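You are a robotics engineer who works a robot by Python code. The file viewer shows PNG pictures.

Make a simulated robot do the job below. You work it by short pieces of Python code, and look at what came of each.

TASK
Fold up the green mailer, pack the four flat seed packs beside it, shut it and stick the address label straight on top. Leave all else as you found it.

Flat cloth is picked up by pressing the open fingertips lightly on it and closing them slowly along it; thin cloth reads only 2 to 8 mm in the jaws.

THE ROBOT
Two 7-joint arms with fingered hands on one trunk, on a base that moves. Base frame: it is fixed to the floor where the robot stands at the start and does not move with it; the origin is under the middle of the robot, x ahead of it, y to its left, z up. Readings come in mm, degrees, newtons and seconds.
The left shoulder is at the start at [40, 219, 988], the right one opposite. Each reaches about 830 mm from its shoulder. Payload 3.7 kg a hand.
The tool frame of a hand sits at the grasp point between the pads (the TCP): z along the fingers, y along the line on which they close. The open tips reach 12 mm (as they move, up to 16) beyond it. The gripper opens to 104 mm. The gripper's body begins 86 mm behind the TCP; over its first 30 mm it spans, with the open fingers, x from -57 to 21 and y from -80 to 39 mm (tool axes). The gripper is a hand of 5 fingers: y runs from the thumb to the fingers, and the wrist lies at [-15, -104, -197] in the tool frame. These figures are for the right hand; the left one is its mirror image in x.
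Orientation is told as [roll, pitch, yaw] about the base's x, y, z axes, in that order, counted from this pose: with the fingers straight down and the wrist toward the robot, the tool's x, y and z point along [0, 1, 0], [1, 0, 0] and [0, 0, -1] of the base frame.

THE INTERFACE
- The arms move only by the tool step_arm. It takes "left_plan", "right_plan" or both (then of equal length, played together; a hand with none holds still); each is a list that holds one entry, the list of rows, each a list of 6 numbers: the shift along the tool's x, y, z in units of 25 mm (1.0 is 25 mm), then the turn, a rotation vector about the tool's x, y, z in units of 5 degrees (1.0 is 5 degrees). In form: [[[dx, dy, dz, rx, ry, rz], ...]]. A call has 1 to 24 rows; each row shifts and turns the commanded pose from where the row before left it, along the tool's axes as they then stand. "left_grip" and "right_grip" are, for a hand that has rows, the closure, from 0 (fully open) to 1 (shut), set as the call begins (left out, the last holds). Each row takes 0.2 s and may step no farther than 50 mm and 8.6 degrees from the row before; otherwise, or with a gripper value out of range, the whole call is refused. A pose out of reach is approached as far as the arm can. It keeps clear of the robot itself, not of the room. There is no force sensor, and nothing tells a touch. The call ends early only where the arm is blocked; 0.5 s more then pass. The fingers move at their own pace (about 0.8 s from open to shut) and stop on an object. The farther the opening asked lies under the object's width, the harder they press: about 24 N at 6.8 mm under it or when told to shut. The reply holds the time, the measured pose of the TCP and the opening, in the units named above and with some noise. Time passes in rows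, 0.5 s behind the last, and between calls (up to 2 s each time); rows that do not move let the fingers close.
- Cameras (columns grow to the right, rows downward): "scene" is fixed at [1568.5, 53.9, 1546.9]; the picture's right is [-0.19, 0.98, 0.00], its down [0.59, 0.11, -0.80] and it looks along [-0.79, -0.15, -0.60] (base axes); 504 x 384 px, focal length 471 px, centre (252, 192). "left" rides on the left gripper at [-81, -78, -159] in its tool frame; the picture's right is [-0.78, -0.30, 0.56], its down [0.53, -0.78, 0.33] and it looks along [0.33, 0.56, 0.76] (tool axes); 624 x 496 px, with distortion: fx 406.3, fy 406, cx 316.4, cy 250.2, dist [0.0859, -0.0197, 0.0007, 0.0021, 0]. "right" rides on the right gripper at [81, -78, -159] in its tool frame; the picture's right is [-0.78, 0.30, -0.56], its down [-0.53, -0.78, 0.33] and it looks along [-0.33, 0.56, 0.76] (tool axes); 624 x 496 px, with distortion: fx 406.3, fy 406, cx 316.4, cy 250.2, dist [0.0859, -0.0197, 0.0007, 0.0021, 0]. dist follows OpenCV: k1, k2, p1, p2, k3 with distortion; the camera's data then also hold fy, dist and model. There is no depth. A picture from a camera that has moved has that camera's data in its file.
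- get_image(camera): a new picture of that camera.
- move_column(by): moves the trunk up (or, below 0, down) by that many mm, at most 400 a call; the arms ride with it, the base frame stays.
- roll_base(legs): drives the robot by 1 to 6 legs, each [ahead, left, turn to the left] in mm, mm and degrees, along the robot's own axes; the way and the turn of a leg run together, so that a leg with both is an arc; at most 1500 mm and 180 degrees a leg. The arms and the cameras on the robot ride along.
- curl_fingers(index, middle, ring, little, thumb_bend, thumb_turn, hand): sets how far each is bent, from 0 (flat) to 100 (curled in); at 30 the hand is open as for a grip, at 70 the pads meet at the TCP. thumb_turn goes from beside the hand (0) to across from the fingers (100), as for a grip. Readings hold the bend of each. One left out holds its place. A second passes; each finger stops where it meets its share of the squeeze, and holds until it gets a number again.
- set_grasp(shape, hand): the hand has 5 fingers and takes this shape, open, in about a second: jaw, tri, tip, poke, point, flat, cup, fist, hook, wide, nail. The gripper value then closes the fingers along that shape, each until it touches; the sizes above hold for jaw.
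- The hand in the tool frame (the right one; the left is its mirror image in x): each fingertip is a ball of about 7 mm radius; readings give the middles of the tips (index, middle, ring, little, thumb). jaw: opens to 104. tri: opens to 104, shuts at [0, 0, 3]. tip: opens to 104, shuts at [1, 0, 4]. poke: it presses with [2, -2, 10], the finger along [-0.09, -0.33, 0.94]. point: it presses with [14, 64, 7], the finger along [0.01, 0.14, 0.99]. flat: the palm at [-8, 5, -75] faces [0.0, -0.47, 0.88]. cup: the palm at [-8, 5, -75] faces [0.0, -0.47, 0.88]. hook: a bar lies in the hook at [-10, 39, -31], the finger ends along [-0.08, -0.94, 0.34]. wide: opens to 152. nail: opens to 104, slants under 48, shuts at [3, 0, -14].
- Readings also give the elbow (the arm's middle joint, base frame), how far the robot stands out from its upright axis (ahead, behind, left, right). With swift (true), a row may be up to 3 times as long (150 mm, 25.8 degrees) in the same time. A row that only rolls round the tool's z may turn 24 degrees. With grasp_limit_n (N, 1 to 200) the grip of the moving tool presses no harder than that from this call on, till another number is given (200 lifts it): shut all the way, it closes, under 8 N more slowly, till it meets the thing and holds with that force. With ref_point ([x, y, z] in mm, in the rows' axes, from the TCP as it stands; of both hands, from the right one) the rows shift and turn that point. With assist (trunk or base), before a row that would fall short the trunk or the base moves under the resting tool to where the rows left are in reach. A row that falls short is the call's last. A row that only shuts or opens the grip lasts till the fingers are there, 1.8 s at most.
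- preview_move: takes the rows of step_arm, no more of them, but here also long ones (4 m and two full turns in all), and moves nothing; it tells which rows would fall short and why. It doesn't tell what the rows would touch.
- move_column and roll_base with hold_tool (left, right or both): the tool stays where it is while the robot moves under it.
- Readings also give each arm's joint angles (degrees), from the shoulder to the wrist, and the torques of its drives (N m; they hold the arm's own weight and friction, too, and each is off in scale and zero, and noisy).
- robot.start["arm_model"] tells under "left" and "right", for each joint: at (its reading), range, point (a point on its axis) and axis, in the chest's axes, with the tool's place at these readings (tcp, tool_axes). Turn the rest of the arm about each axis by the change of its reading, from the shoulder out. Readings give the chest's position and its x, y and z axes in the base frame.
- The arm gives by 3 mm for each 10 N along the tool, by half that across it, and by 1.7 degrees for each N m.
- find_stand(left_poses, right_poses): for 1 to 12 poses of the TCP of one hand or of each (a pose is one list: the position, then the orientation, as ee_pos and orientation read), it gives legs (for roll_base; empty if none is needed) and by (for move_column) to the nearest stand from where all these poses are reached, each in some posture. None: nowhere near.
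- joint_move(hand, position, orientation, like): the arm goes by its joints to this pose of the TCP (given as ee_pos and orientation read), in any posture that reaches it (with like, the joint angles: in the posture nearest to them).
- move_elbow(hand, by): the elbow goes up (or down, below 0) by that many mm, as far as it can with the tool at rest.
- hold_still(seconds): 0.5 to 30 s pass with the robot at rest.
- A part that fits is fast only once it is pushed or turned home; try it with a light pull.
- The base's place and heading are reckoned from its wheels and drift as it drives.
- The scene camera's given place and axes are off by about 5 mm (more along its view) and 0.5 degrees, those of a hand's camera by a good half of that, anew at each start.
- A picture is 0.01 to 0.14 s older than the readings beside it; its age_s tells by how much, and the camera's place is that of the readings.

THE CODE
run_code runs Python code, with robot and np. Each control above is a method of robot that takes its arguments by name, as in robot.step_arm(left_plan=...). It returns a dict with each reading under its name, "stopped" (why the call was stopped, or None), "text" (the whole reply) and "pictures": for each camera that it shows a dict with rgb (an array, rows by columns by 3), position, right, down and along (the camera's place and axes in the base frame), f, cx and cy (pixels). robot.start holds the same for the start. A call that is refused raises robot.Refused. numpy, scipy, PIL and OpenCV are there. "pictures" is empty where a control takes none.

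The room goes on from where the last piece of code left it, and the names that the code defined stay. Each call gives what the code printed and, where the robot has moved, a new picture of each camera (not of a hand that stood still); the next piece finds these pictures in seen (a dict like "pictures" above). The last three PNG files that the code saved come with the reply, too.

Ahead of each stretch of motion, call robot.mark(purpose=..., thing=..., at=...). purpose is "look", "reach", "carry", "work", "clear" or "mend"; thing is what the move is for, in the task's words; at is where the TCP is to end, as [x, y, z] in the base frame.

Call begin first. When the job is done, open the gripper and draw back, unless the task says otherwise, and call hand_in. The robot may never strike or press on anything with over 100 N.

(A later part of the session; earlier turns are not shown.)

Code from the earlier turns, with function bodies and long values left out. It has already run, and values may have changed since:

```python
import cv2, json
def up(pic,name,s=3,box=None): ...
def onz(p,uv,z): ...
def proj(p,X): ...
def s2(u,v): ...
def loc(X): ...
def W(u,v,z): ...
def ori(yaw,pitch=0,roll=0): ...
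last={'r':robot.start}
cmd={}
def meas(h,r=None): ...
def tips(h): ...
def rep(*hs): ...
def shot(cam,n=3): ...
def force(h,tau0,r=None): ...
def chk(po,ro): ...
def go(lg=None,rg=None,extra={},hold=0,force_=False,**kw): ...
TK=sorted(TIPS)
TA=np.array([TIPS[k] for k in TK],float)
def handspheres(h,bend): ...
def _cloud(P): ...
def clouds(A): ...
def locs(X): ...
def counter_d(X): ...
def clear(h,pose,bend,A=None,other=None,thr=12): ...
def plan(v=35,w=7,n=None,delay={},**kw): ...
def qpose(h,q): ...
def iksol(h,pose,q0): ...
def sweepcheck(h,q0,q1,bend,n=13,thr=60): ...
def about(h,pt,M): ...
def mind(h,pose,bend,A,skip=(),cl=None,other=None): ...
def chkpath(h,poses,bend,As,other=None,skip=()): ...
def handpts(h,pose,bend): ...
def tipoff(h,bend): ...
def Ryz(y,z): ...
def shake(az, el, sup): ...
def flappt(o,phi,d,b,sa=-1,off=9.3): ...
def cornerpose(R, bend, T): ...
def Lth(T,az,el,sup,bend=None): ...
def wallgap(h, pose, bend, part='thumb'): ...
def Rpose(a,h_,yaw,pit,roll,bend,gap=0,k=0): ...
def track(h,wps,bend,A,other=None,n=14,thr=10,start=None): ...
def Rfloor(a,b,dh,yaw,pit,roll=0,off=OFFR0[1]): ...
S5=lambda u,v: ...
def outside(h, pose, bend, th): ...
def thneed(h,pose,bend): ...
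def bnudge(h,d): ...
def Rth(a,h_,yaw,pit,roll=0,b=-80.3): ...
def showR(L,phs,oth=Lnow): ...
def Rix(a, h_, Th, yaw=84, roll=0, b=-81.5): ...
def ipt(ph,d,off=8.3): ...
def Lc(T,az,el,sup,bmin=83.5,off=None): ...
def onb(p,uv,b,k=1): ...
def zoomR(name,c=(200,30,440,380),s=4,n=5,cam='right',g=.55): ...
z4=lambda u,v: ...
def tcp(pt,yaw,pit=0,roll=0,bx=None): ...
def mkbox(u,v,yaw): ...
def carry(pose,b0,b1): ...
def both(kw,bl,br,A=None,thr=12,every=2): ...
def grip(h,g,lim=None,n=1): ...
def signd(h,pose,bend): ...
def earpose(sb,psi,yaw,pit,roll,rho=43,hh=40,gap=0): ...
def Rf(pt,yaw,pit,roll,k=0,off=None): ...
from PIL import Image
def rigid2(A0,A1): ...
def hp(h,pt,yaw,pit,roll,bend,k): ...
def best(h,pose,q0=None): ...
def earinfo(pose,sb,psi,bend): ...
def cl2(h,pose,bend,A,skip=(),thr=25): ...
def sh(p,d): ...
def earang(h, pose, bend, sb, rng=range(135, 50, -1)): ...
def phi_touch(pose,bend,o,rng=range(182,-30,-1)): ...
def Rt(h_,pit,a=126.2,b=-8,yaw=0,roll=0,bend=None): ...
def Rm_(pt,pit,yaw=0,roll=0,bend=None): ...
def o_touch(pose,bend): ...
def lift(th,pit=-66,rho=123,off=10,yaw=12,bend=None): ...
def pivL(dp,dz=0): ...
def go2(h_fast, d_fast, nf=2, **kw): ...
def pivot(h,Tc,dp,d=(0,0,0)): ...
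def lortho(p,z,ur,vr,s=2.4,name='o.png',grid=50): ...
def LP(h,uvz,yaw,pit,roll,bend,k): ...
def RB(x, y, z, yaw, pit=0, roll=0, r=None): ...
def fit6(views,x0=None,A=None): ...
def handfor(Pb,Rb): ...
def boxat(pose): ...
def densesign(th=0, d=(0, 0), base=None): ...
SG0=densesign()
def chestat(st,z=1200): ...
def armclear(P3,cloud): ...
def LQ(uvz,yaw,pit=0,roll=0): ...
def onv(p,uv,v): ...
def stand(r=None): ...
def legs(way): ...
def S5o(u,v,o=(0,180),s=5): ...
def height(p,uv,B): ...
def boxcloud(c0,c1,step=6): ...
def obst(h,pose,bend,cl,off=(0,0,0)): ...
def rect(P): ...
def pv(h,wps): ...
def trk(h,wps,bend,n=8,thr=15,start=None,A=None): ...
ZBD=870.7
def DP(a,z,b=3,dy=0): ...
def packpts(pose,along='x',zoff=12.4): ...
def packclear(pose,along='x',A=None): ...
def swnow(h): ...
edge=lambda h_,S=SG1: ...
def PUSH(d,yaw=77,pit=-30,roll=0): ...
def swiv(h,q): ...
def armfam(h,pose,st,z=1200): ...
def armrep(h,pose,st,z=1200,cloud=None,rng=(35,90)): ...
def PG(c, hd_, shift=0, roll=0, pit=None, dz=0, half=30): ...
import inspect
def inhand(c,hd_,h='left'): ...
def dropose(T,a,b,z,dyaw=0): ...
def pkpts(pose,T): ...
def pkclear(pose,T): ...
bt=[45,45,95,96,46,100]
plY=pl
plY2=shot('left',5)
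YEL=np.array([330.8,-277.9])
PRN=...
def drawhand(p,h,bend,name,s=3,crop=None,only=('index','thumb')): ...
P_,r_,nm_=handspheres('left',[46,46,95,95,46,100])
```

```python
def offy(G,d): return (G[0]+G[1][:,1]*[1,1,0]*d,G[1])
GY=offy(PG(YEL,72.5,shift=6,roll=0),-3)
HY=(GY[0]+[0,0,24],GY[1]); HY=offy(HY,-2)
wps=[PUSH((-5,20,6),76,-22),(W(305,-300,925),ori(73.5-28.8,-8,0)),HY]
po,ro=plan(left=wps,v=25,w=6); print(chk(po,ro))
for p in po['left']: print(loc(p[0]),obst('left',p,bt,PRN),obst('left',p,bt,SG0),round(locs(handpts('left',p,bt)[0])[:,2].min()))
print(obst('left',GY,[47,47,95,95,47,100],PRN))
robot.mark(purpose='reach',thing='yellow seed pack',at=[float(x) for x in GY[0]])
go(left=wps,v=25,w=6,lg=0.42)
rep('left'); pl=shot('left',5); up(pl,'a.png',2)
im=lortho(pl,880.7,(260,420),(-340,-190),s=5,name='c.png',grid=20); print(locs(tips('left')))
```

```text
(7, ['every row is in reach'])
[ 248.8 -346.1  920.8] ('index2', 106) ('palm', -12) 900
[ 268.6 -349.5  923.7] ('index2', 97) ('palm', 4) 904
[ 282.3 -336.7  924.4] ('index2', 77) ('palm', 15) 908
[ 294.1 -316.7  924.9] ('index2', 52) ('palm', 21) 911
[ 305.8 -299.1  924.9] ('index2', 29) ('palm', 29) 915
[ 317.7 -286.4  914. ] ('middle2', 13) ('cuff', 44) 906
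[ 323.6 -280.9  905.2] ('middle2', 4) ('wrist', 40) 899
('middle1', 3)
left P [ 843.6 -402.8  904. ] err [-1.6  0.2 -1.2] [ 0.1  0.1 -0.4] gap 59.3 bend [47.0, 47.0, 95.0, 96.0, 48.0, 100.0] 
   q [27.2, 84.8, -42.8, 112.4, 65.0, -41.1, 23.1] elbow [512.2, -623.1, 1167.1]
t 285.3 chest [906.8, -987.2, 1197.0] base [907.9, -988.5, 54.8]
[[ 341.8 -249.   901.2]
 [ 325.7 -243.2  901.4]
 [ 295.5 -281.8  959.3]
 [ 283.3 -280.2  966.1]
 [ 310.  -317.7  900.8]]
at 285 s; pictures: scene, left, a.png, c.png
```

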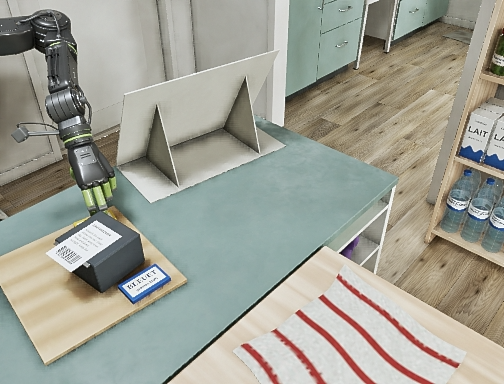

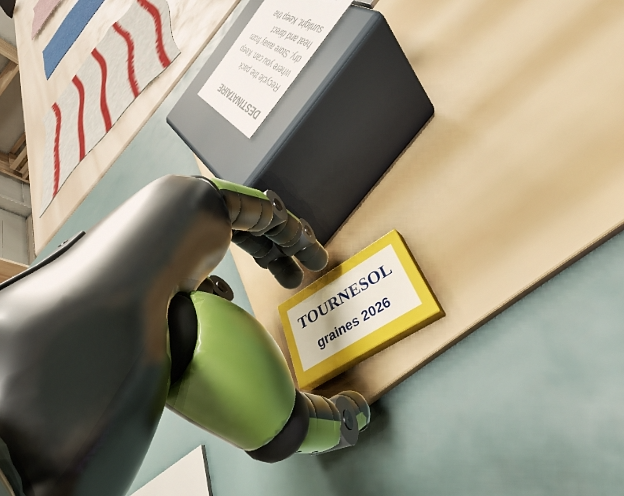

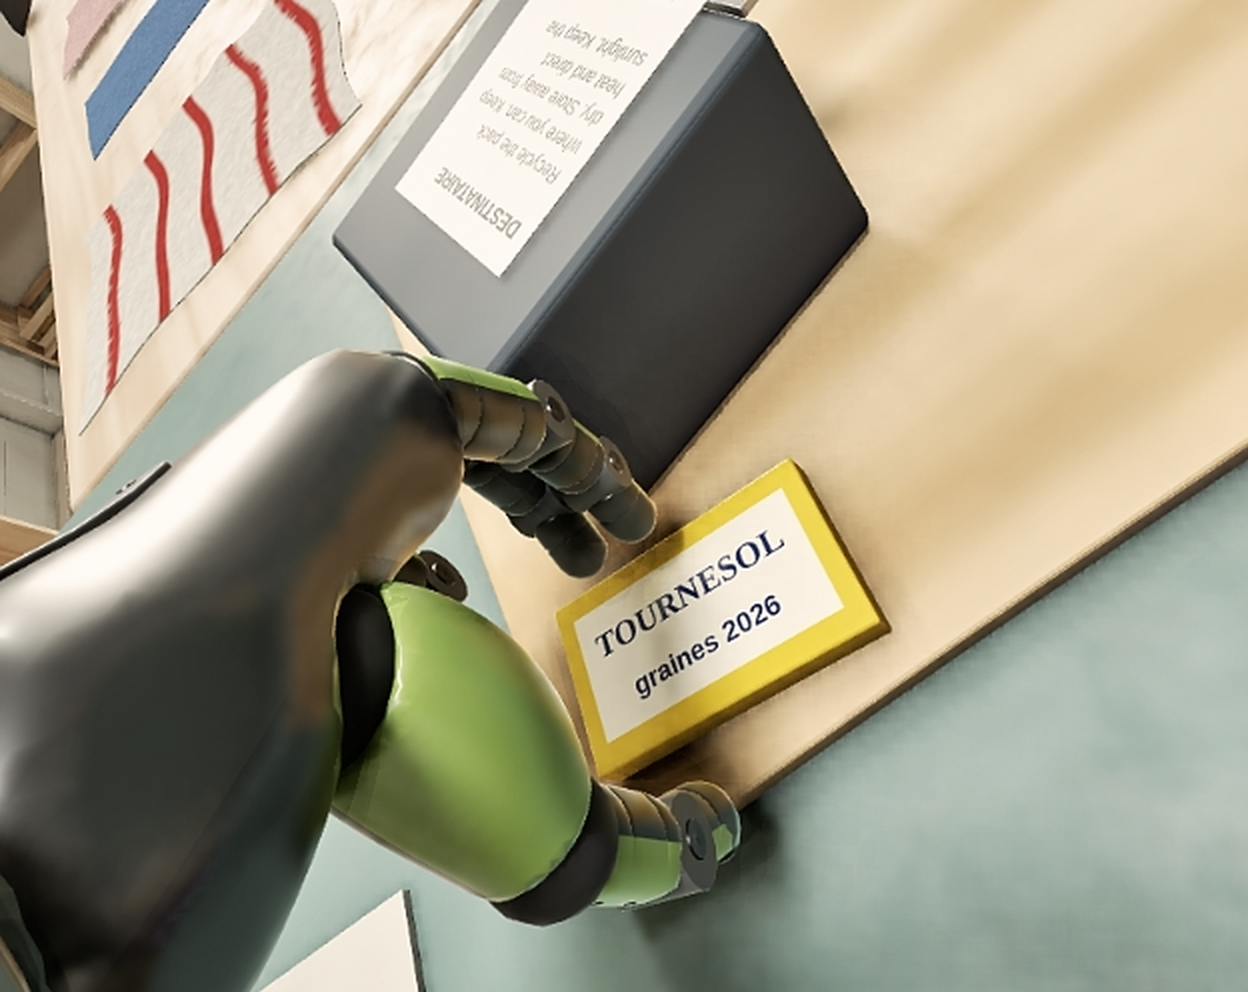

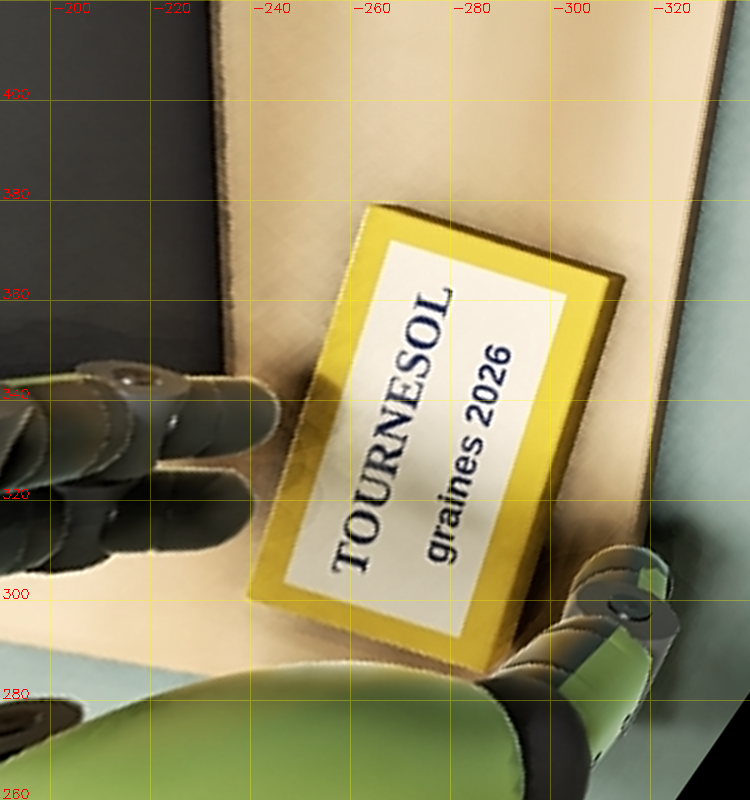

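```python
YEL=np.array([332.5,-275.6])
c0=cmd['left']; a=offy((c0[0]+[0,0,-9],c0[1]),4.5); b=offy((c0[0]+[0,0,-23.3],c0[1]),5.0)
t0=np.array(last['r']['left_joint torques'])
go(left=[a,b],v=8)
rep('left'); print(locs(tips('left')),last['r']['left_fingertips'],force('left',t0)); pl=shot('left',3); up(pl,'a.png',4,(180,130,480,470))
```

```text
left P [ 847.3 -398.   886.6] err [-1.6  1.6  4.7] [ 0.8 -0.7  0.3] gap 59.3 bend [47.0, 47.0, 95.0, 96.0, 48.0, 100.0] 
   q [25.8, 82.4, -43.5, 110.4, 61.4, -38.7, 24.4] elbow [516.1, -619.1, 1152.3]
t 286.8 chest [906.2, -989.4, 1196.6] base [907.9, -988.5, 54.8]
[[ 342.3 -242.7  884.5]
 [ 325.3 -237.6  885.1]
 [ 296.  -277.1  941.7]
 [ 283.7 -275.8  948.4]
 [ 311.4 -311.8  882.6]] [[-8.8, 36.9, 3.7], [9.0, 36.8, 3.1], [25.4, -7.1, -55.4], [37.5, -9.2, -62.2], [0.3, -38.2, 2.3]] [-1.   2.   6.8]
at 287 s; pictures: scene, left, a.png
```

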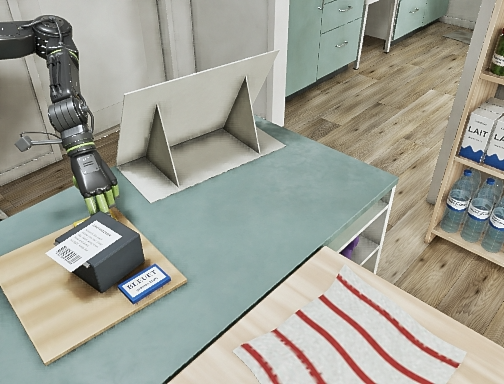

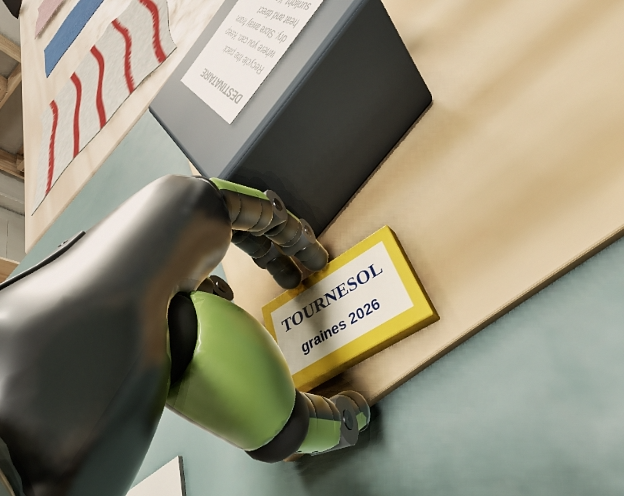

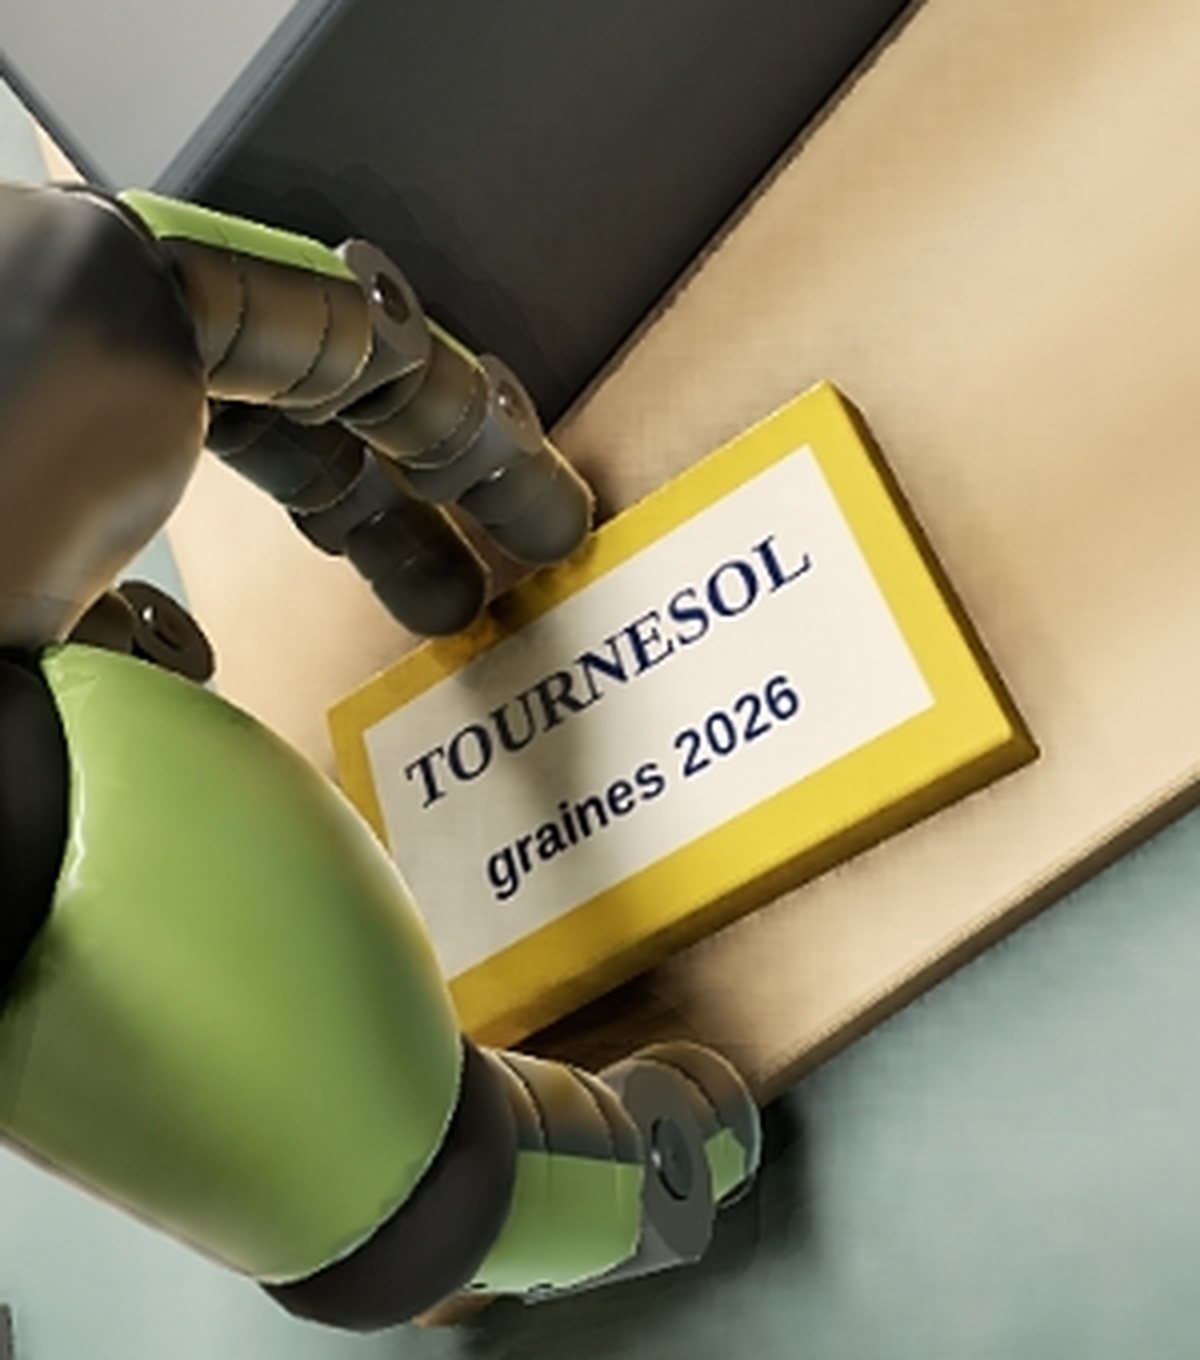

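```python
pl=shot('left',6)
im=lortho(pl,880.7,(270,400),(-330,-210),s=8,name='c.png',grid=10)
Tp=locs(tips('left')); print(Tp)
for k in (0,1,4): print(loc(onz(pl,proj(pl,tips('left')[k][None])[0],880.7)))
drawhand(pl,'left',[47,47,95,96,48,100],'a.png',6,(220,160,370,320),only=('index','middle'))
print(loc(pl['position']))
```

```text
[[ 342.3 -242.7  884.5]
 [ 325.3 -237.6  885.1]
 [ 296.  -277.1  941.7]
 [ 283.7 -275.8  948.4]
 [ 311.4 -311.8  882.6]]
[ 341.5 -239.3  880.7]
[ 323.9 -233.4  880.7]
[ 310.6 -310.9  880.7]
[ 375.4 -383.8 1040.6]
at 287 s; pictures: c.png, a.png
```

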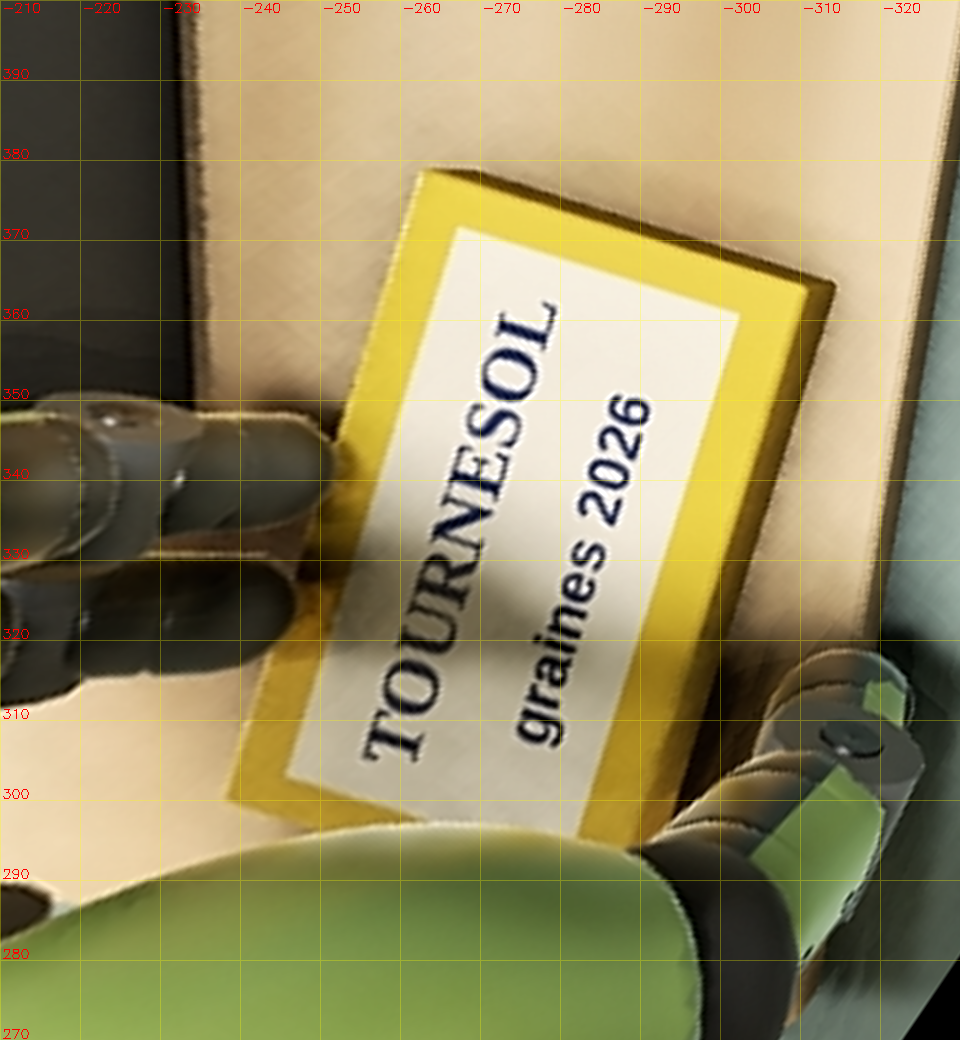

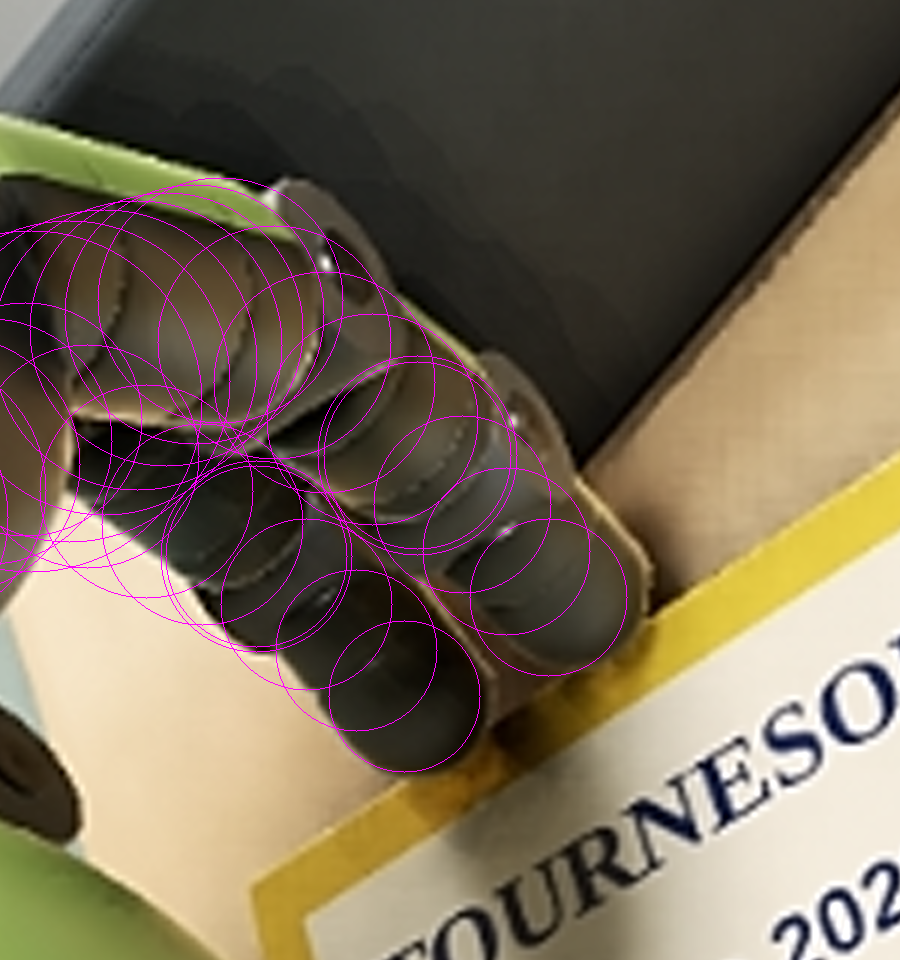

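```python
c0=cmd['left']
def rel(y,z): return offy((c0[0]+[0,0,z],c0[1]),y)
robot.mark(purpose='mend',thing='yellow seed pack',at=[float(x) for x in rel(-2,0)[0]])
go(left=[rel(-8,2.5)],n=3)
go(left=[rel(-7.5,9),rel(-1.5,9)],n=3)
pl=shot('left',4); im=lortho(pl,880.7,(270,400),(-330,-210),s=8,name='c.png',grid=10); print(locs(tips('left'))); rep('left')
```

```text
[[ 341.  -246.8  887.8]
 [ 324.3 -242.3  887.5]
 [ 295.6 -279.5  946.3]
 [ 283.4 -278.   953. ]
 [ 310.4 -315.1  887.6]]
left P [ 845.  -400.6  891. ] err [-2.8 -0.   0.1] [ 0.3 -0.  -0.1] gap 58.2 bend [48.0, 48.0, 95.0, 96.0, 48.0, 100.0] 
   q [26.2, 83.0, -43.2, 110.9, 63.0, -40.2, 23.4] elbow [513.3, -618.7, 1161.0]
t 289.0 chest [906.3, -987.9, 1197.3] base [907.8, -988.5, 54.8]
at 289 s; pictures: scene, left, c.png
```

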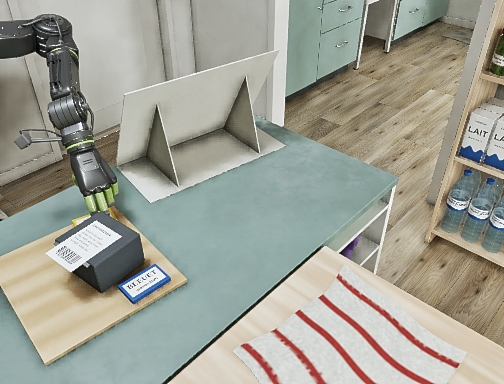

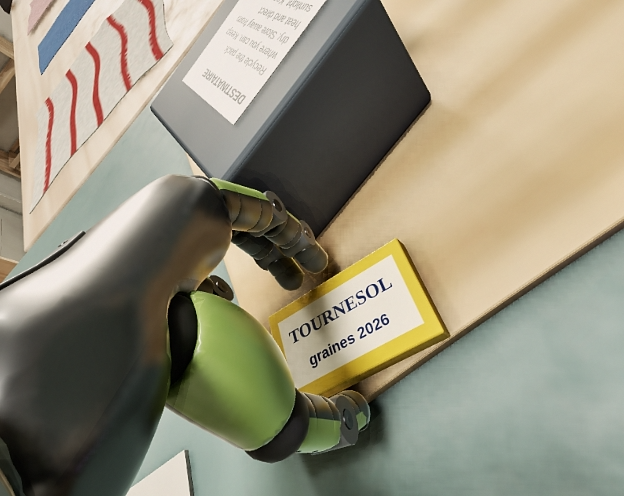

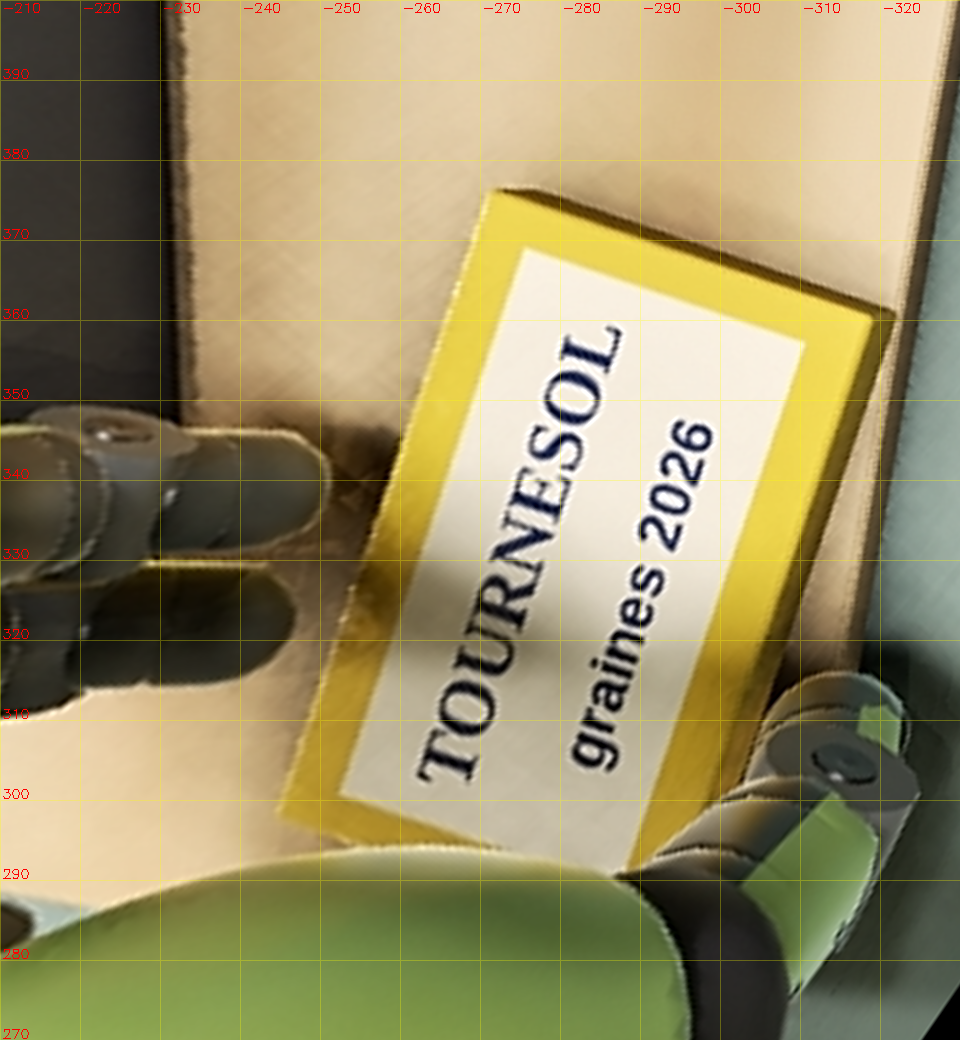

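```python
YEL=np.array([329.5,-281.7])
robot.mark(purpose='reach',thing='yellow seed pack',at=[float(x) for x in rel(-.3,-1.5)[0]])
t0=np.array(last['r']['left_joint torques'])
go(left=[rel(-0.3,-1.5)],n=3)
rep('left'); print(locs(tips('left')),last['r']['left_fingertips'],force('left',t0))
if locs(tips('left'))[:2,2].max()<879.5:
    grip('left',0.60,lim=7,n=1); rep('left'); print(locs(tips('left')),last['r']['left_fingertips'])
pl=shot('left',3); up(pl,'a.png',4,(180,130,480,470))
```

```text
left P [ 848.1 -398.7  881.2] err [-0.5  1.1  0.8] [ 0.5 -0.4  0.1] gap 59.3 bend [48.0, 46.0, 95.0, 96.0, 48.0, 100.0] 
   q [25.7, 81.8, -43.5, 109.9, 61.5, -39.3, 23.8] elbow [517.5, -617.2, 1151.3]
t 290.0 chest [906.4, -987.7, 1197.3] base [907.9, -988.4, 54.8]
[[ 342.7 -243.6  878.2]
 [ 327.1 -236.6  878.1]
 [ 297.2 -276.8  936.4]
 [ 284.9 -275.4  943.1]
 [ 312.3 -312.   877.6]] [[-8.2, 36.1, 4.2], [8.7, 38.1, 4.4], [25.4, -7.1, -55.4], [37.5, -9.2, -62.2], [0.3, -38.2, 2.3]] [-0.6  1.3  2.5]
left P [ 846.7 -399.5  880.5] err [-1.9  0.3  0.1] [ 0.1 -0.  -0.1] gap 48.2 bend [52.0, 52.0, 98.0, 99.0, 50.0, 100.0] 
   q [25.7, 81.7, -43.6, 109.9, 61.7, -39.7, 23.6] elbow [519.8, -618.5, 1148.8]
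t 291.1 chest [906.5, -987.8, 1197.3] base [907.9, -988.5, 54.8]
[[ 340.8 -251.2  877.4]
 [ 323.9 -244.5  878.1]
 [ 296.3 -277.7  939.2]
 [ 285.5 -275.7  945.9]
 [ 313.7 -308.2  877.1]] [[-9.0, 29.9, 3.9], [9.1, 31.2, 3.2], [25.5, -7.2, -58.9], [36.4, -8.3, -65.6], [-0.4, -32.6, 2.5]]
at 291 s; pictures: scene, left, a.png
```

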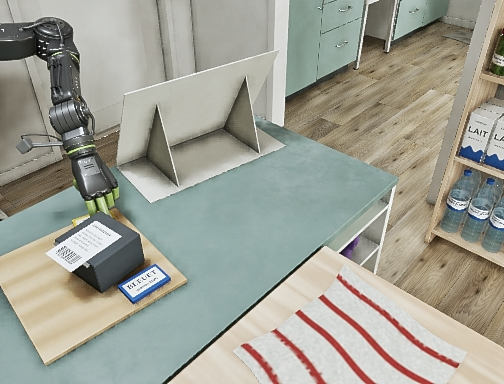

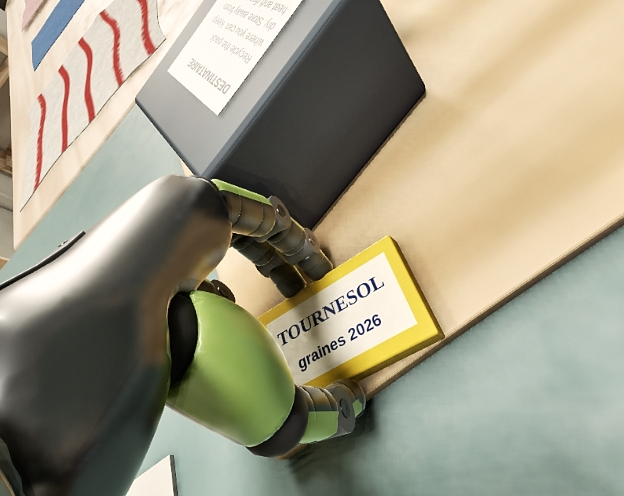

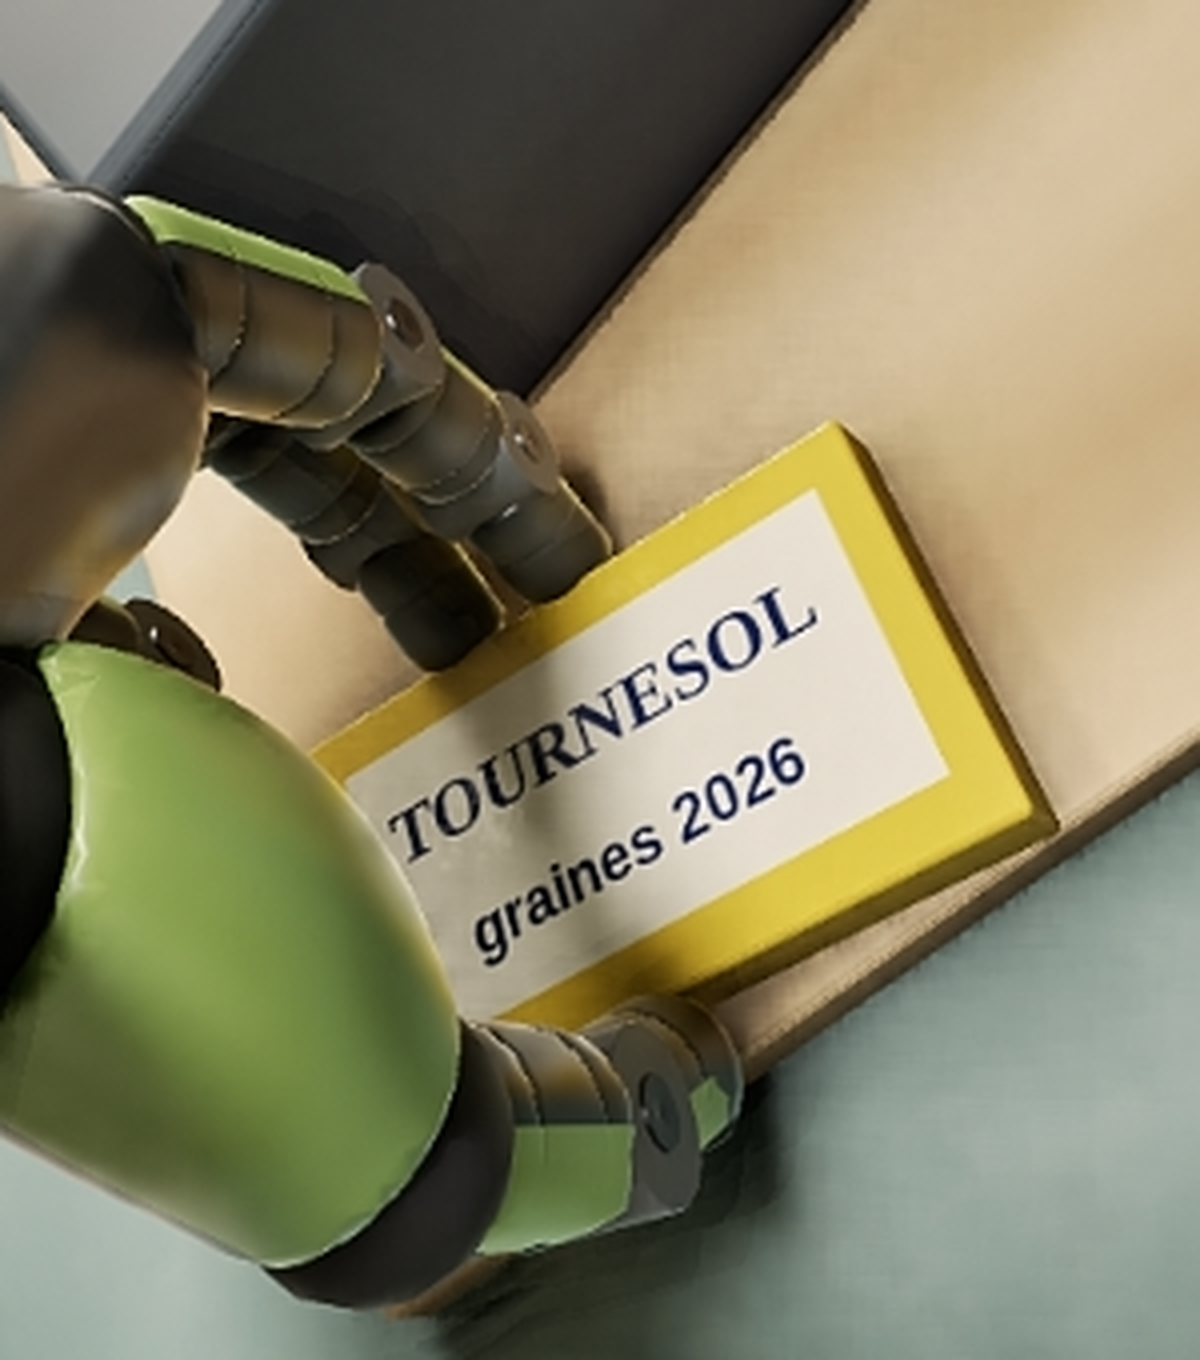

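```python
T=inhand(YEL+[0.3,0.8],71.5); print(T[0])
bnow=[52,52,98,99,50,100]
c0=cmd['left']; U1=offy((c0[0]+[0,0,25],c0[1]),-7)
U2=(W(400,-325,950),ori(52-28.8,-1.4,0)); U3=(W(520,-355,972),ori(18-28.8,-1.4,0))
D2=dropose(T,42,-25,100,dyaw=3); D1=dropose(T,45,-2,50); D=dropose(T,45,4,20)
wps=[U1,U2,U3,D2,D1,D]
po,ro=plan(left=wps,v=28,w=6); print(chk(po,ro))
for p in po['left']: print(loc(p[0]),clear('left',p,bnow,thr=14),pkclear(p,T),obst('left',p,bnow,PRN),obst('left',p,bnow,SG0))
```

```text
[-7.5 -1.9  9.7]
(19, ['every row is in reach'])
[ 322.6 -279.8  894.7] ['wrist~sign 10'] (34, 213) ('middle1', 6) ('wrist', 36)
[ 327.4 -287.5  914.6] [] (39, 208) ('middle2', 12) ('wrist', 44)
[ 346.6 -299.4  929.5] [] (40, 188) ('middle2', 26) ('wrist', 59)
[ 372.8 -312.9  941.1] [] (51, 162) ('middle2', 42) ('wrist', 80)
[ 397.8 -324.1  949.3] [] (61, 138) ('middle2', 57) ('wrist', 97)
[ 418.  -331.6  955.2] [] (67, 119) ('middle2', 67) ('wrist', 107)
[ 437.6 -337.6  960.4] [] (73, 102) ('middle2', 78) ('wrist', 117)
[ 457.1 -342.5  964.9] [] (79, 87) ('little1', 89) ('wrist', 126)
[ 477.1 -346.7  968.4] [] (90, 72) ('little1', 97) ('wrist', 137)
[ 498.1 -350.8  970.9] [] (104, 57) ('little1', 109) ('wrist', 149)
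[ 520.5 -355.1  972. ] [] (115, 43) ('little2', 125) ('wrist', 165)
[ 547.4 -359.5  972.4] [] (129, 33) ('little2', 143) ('wrist', 188)
[ 577.9 -363.5  972.8] [] (150, 33) ('little2', 165) ('wrist', 215)
[ 607.3 -367.1  973. ] [] (172, 33) ('little2', 184) ('wrist', 242)
[ 630.8 -370.1  973.1] [] (188, 36) ('little3', 201) ('wrist', 264)
[ 645.8 -372.5  964.1] [] (200, 33) ('palm', 209) ('wrist', 278)
[ 656.6 -374.4  933.7] [] (209, 23) ('wrist', 199) ('wrist', 286)
[ 663.4 -374.9  906.6] [] (217, 23) ('wrist', 182) ('wrist', 293)
[ 665.5 -374.9  893.1] [] (221, 23) ('wrist', 174) ('wrist', 296)
at 291 s; pictures: scene
```

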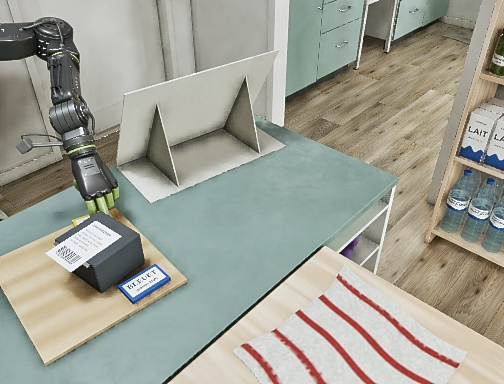

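```python
robot.mark(purpose='carry',thing='yellow seed pack',at=[float(x) for x in dropose(T,45,4,11)[0]])
go(left=wps,v=28,w=6)
rep('left'); pl=shot('left',3); up(pl,'a.png',2)
```

```text
left P [1098.5 -650.8  893.7] err [-1.1 -0.6  0.6] [ 0.3 -0.1  0. ] gap 46.8 bend [52.0, 52.0, 100.0, 100.0, 52.0, 100.0] 
   q [46.7, 36.6, -57.6, 112.7, 73.9, -68.7, -23.4] elbow [721.7, -563.2, 1025.6]
t 296.1 chest [908.6, -987.6, 1197.4] base [907.9, -988.5, 54.8]
at 296 s; pictures: scene, left, a.png
```

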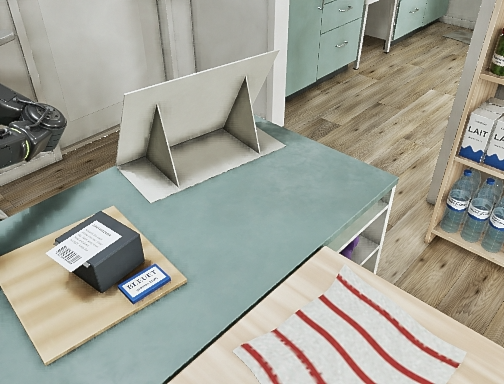

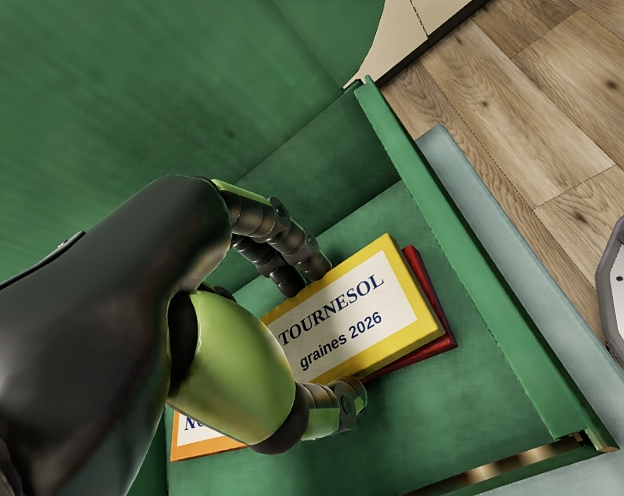

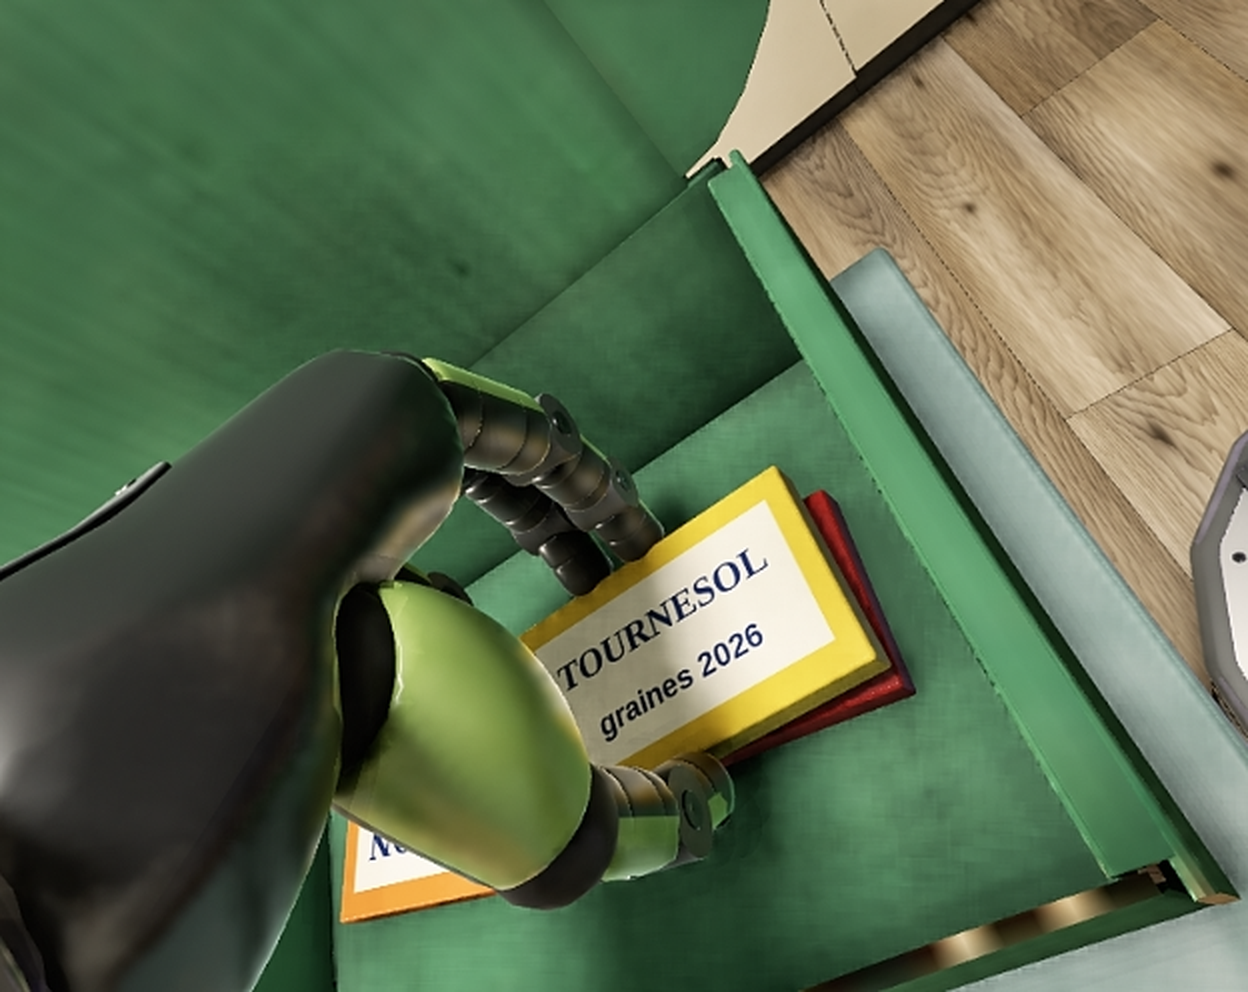

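```python
go(left=[dropose(T,46,3.5,10.5)],n=2)
robot.mark(purpose='clear',thing='yellow seed pack',at=[float(x) for x in dropose(T,35,-20,105)[0]])
grip('left',0.38,n=1)
go(left=[dropose(T,45,0,50),dropose(T,35,-22,105,dyaw=4)],v=25)
rep('left'); pl=shot('left',3); up(pl,'a.png',2)
ps=shot('scene',8)
lortho(ps,880.7,(300,520),(-160,20),s=5,name='c.png',grid=20); lortho(ps,870.7,(300,520),(-160,20),s=5,name='d.png',grid=20)
```

```text
left P [1080.6 -627.7  978.4] err [-1.3  0.2  0.3] [ 0.4 -0.2  0. ] gap 63.7 bend [45.0, 45.0, 95.0, 96.0, 46.0, 99.0] 
   q [54.8, 40.2, -51.0, 117.3, 81.7, -76.5, -15.7] elbow [716.8, -543.5, 1060.5]
t 299.6 chest [908.5, -987.5, 1197.4] base [907.9, -988.5, 54.8]
at 300 s; pictures: scene, left, a.png, c.png, d.png
```

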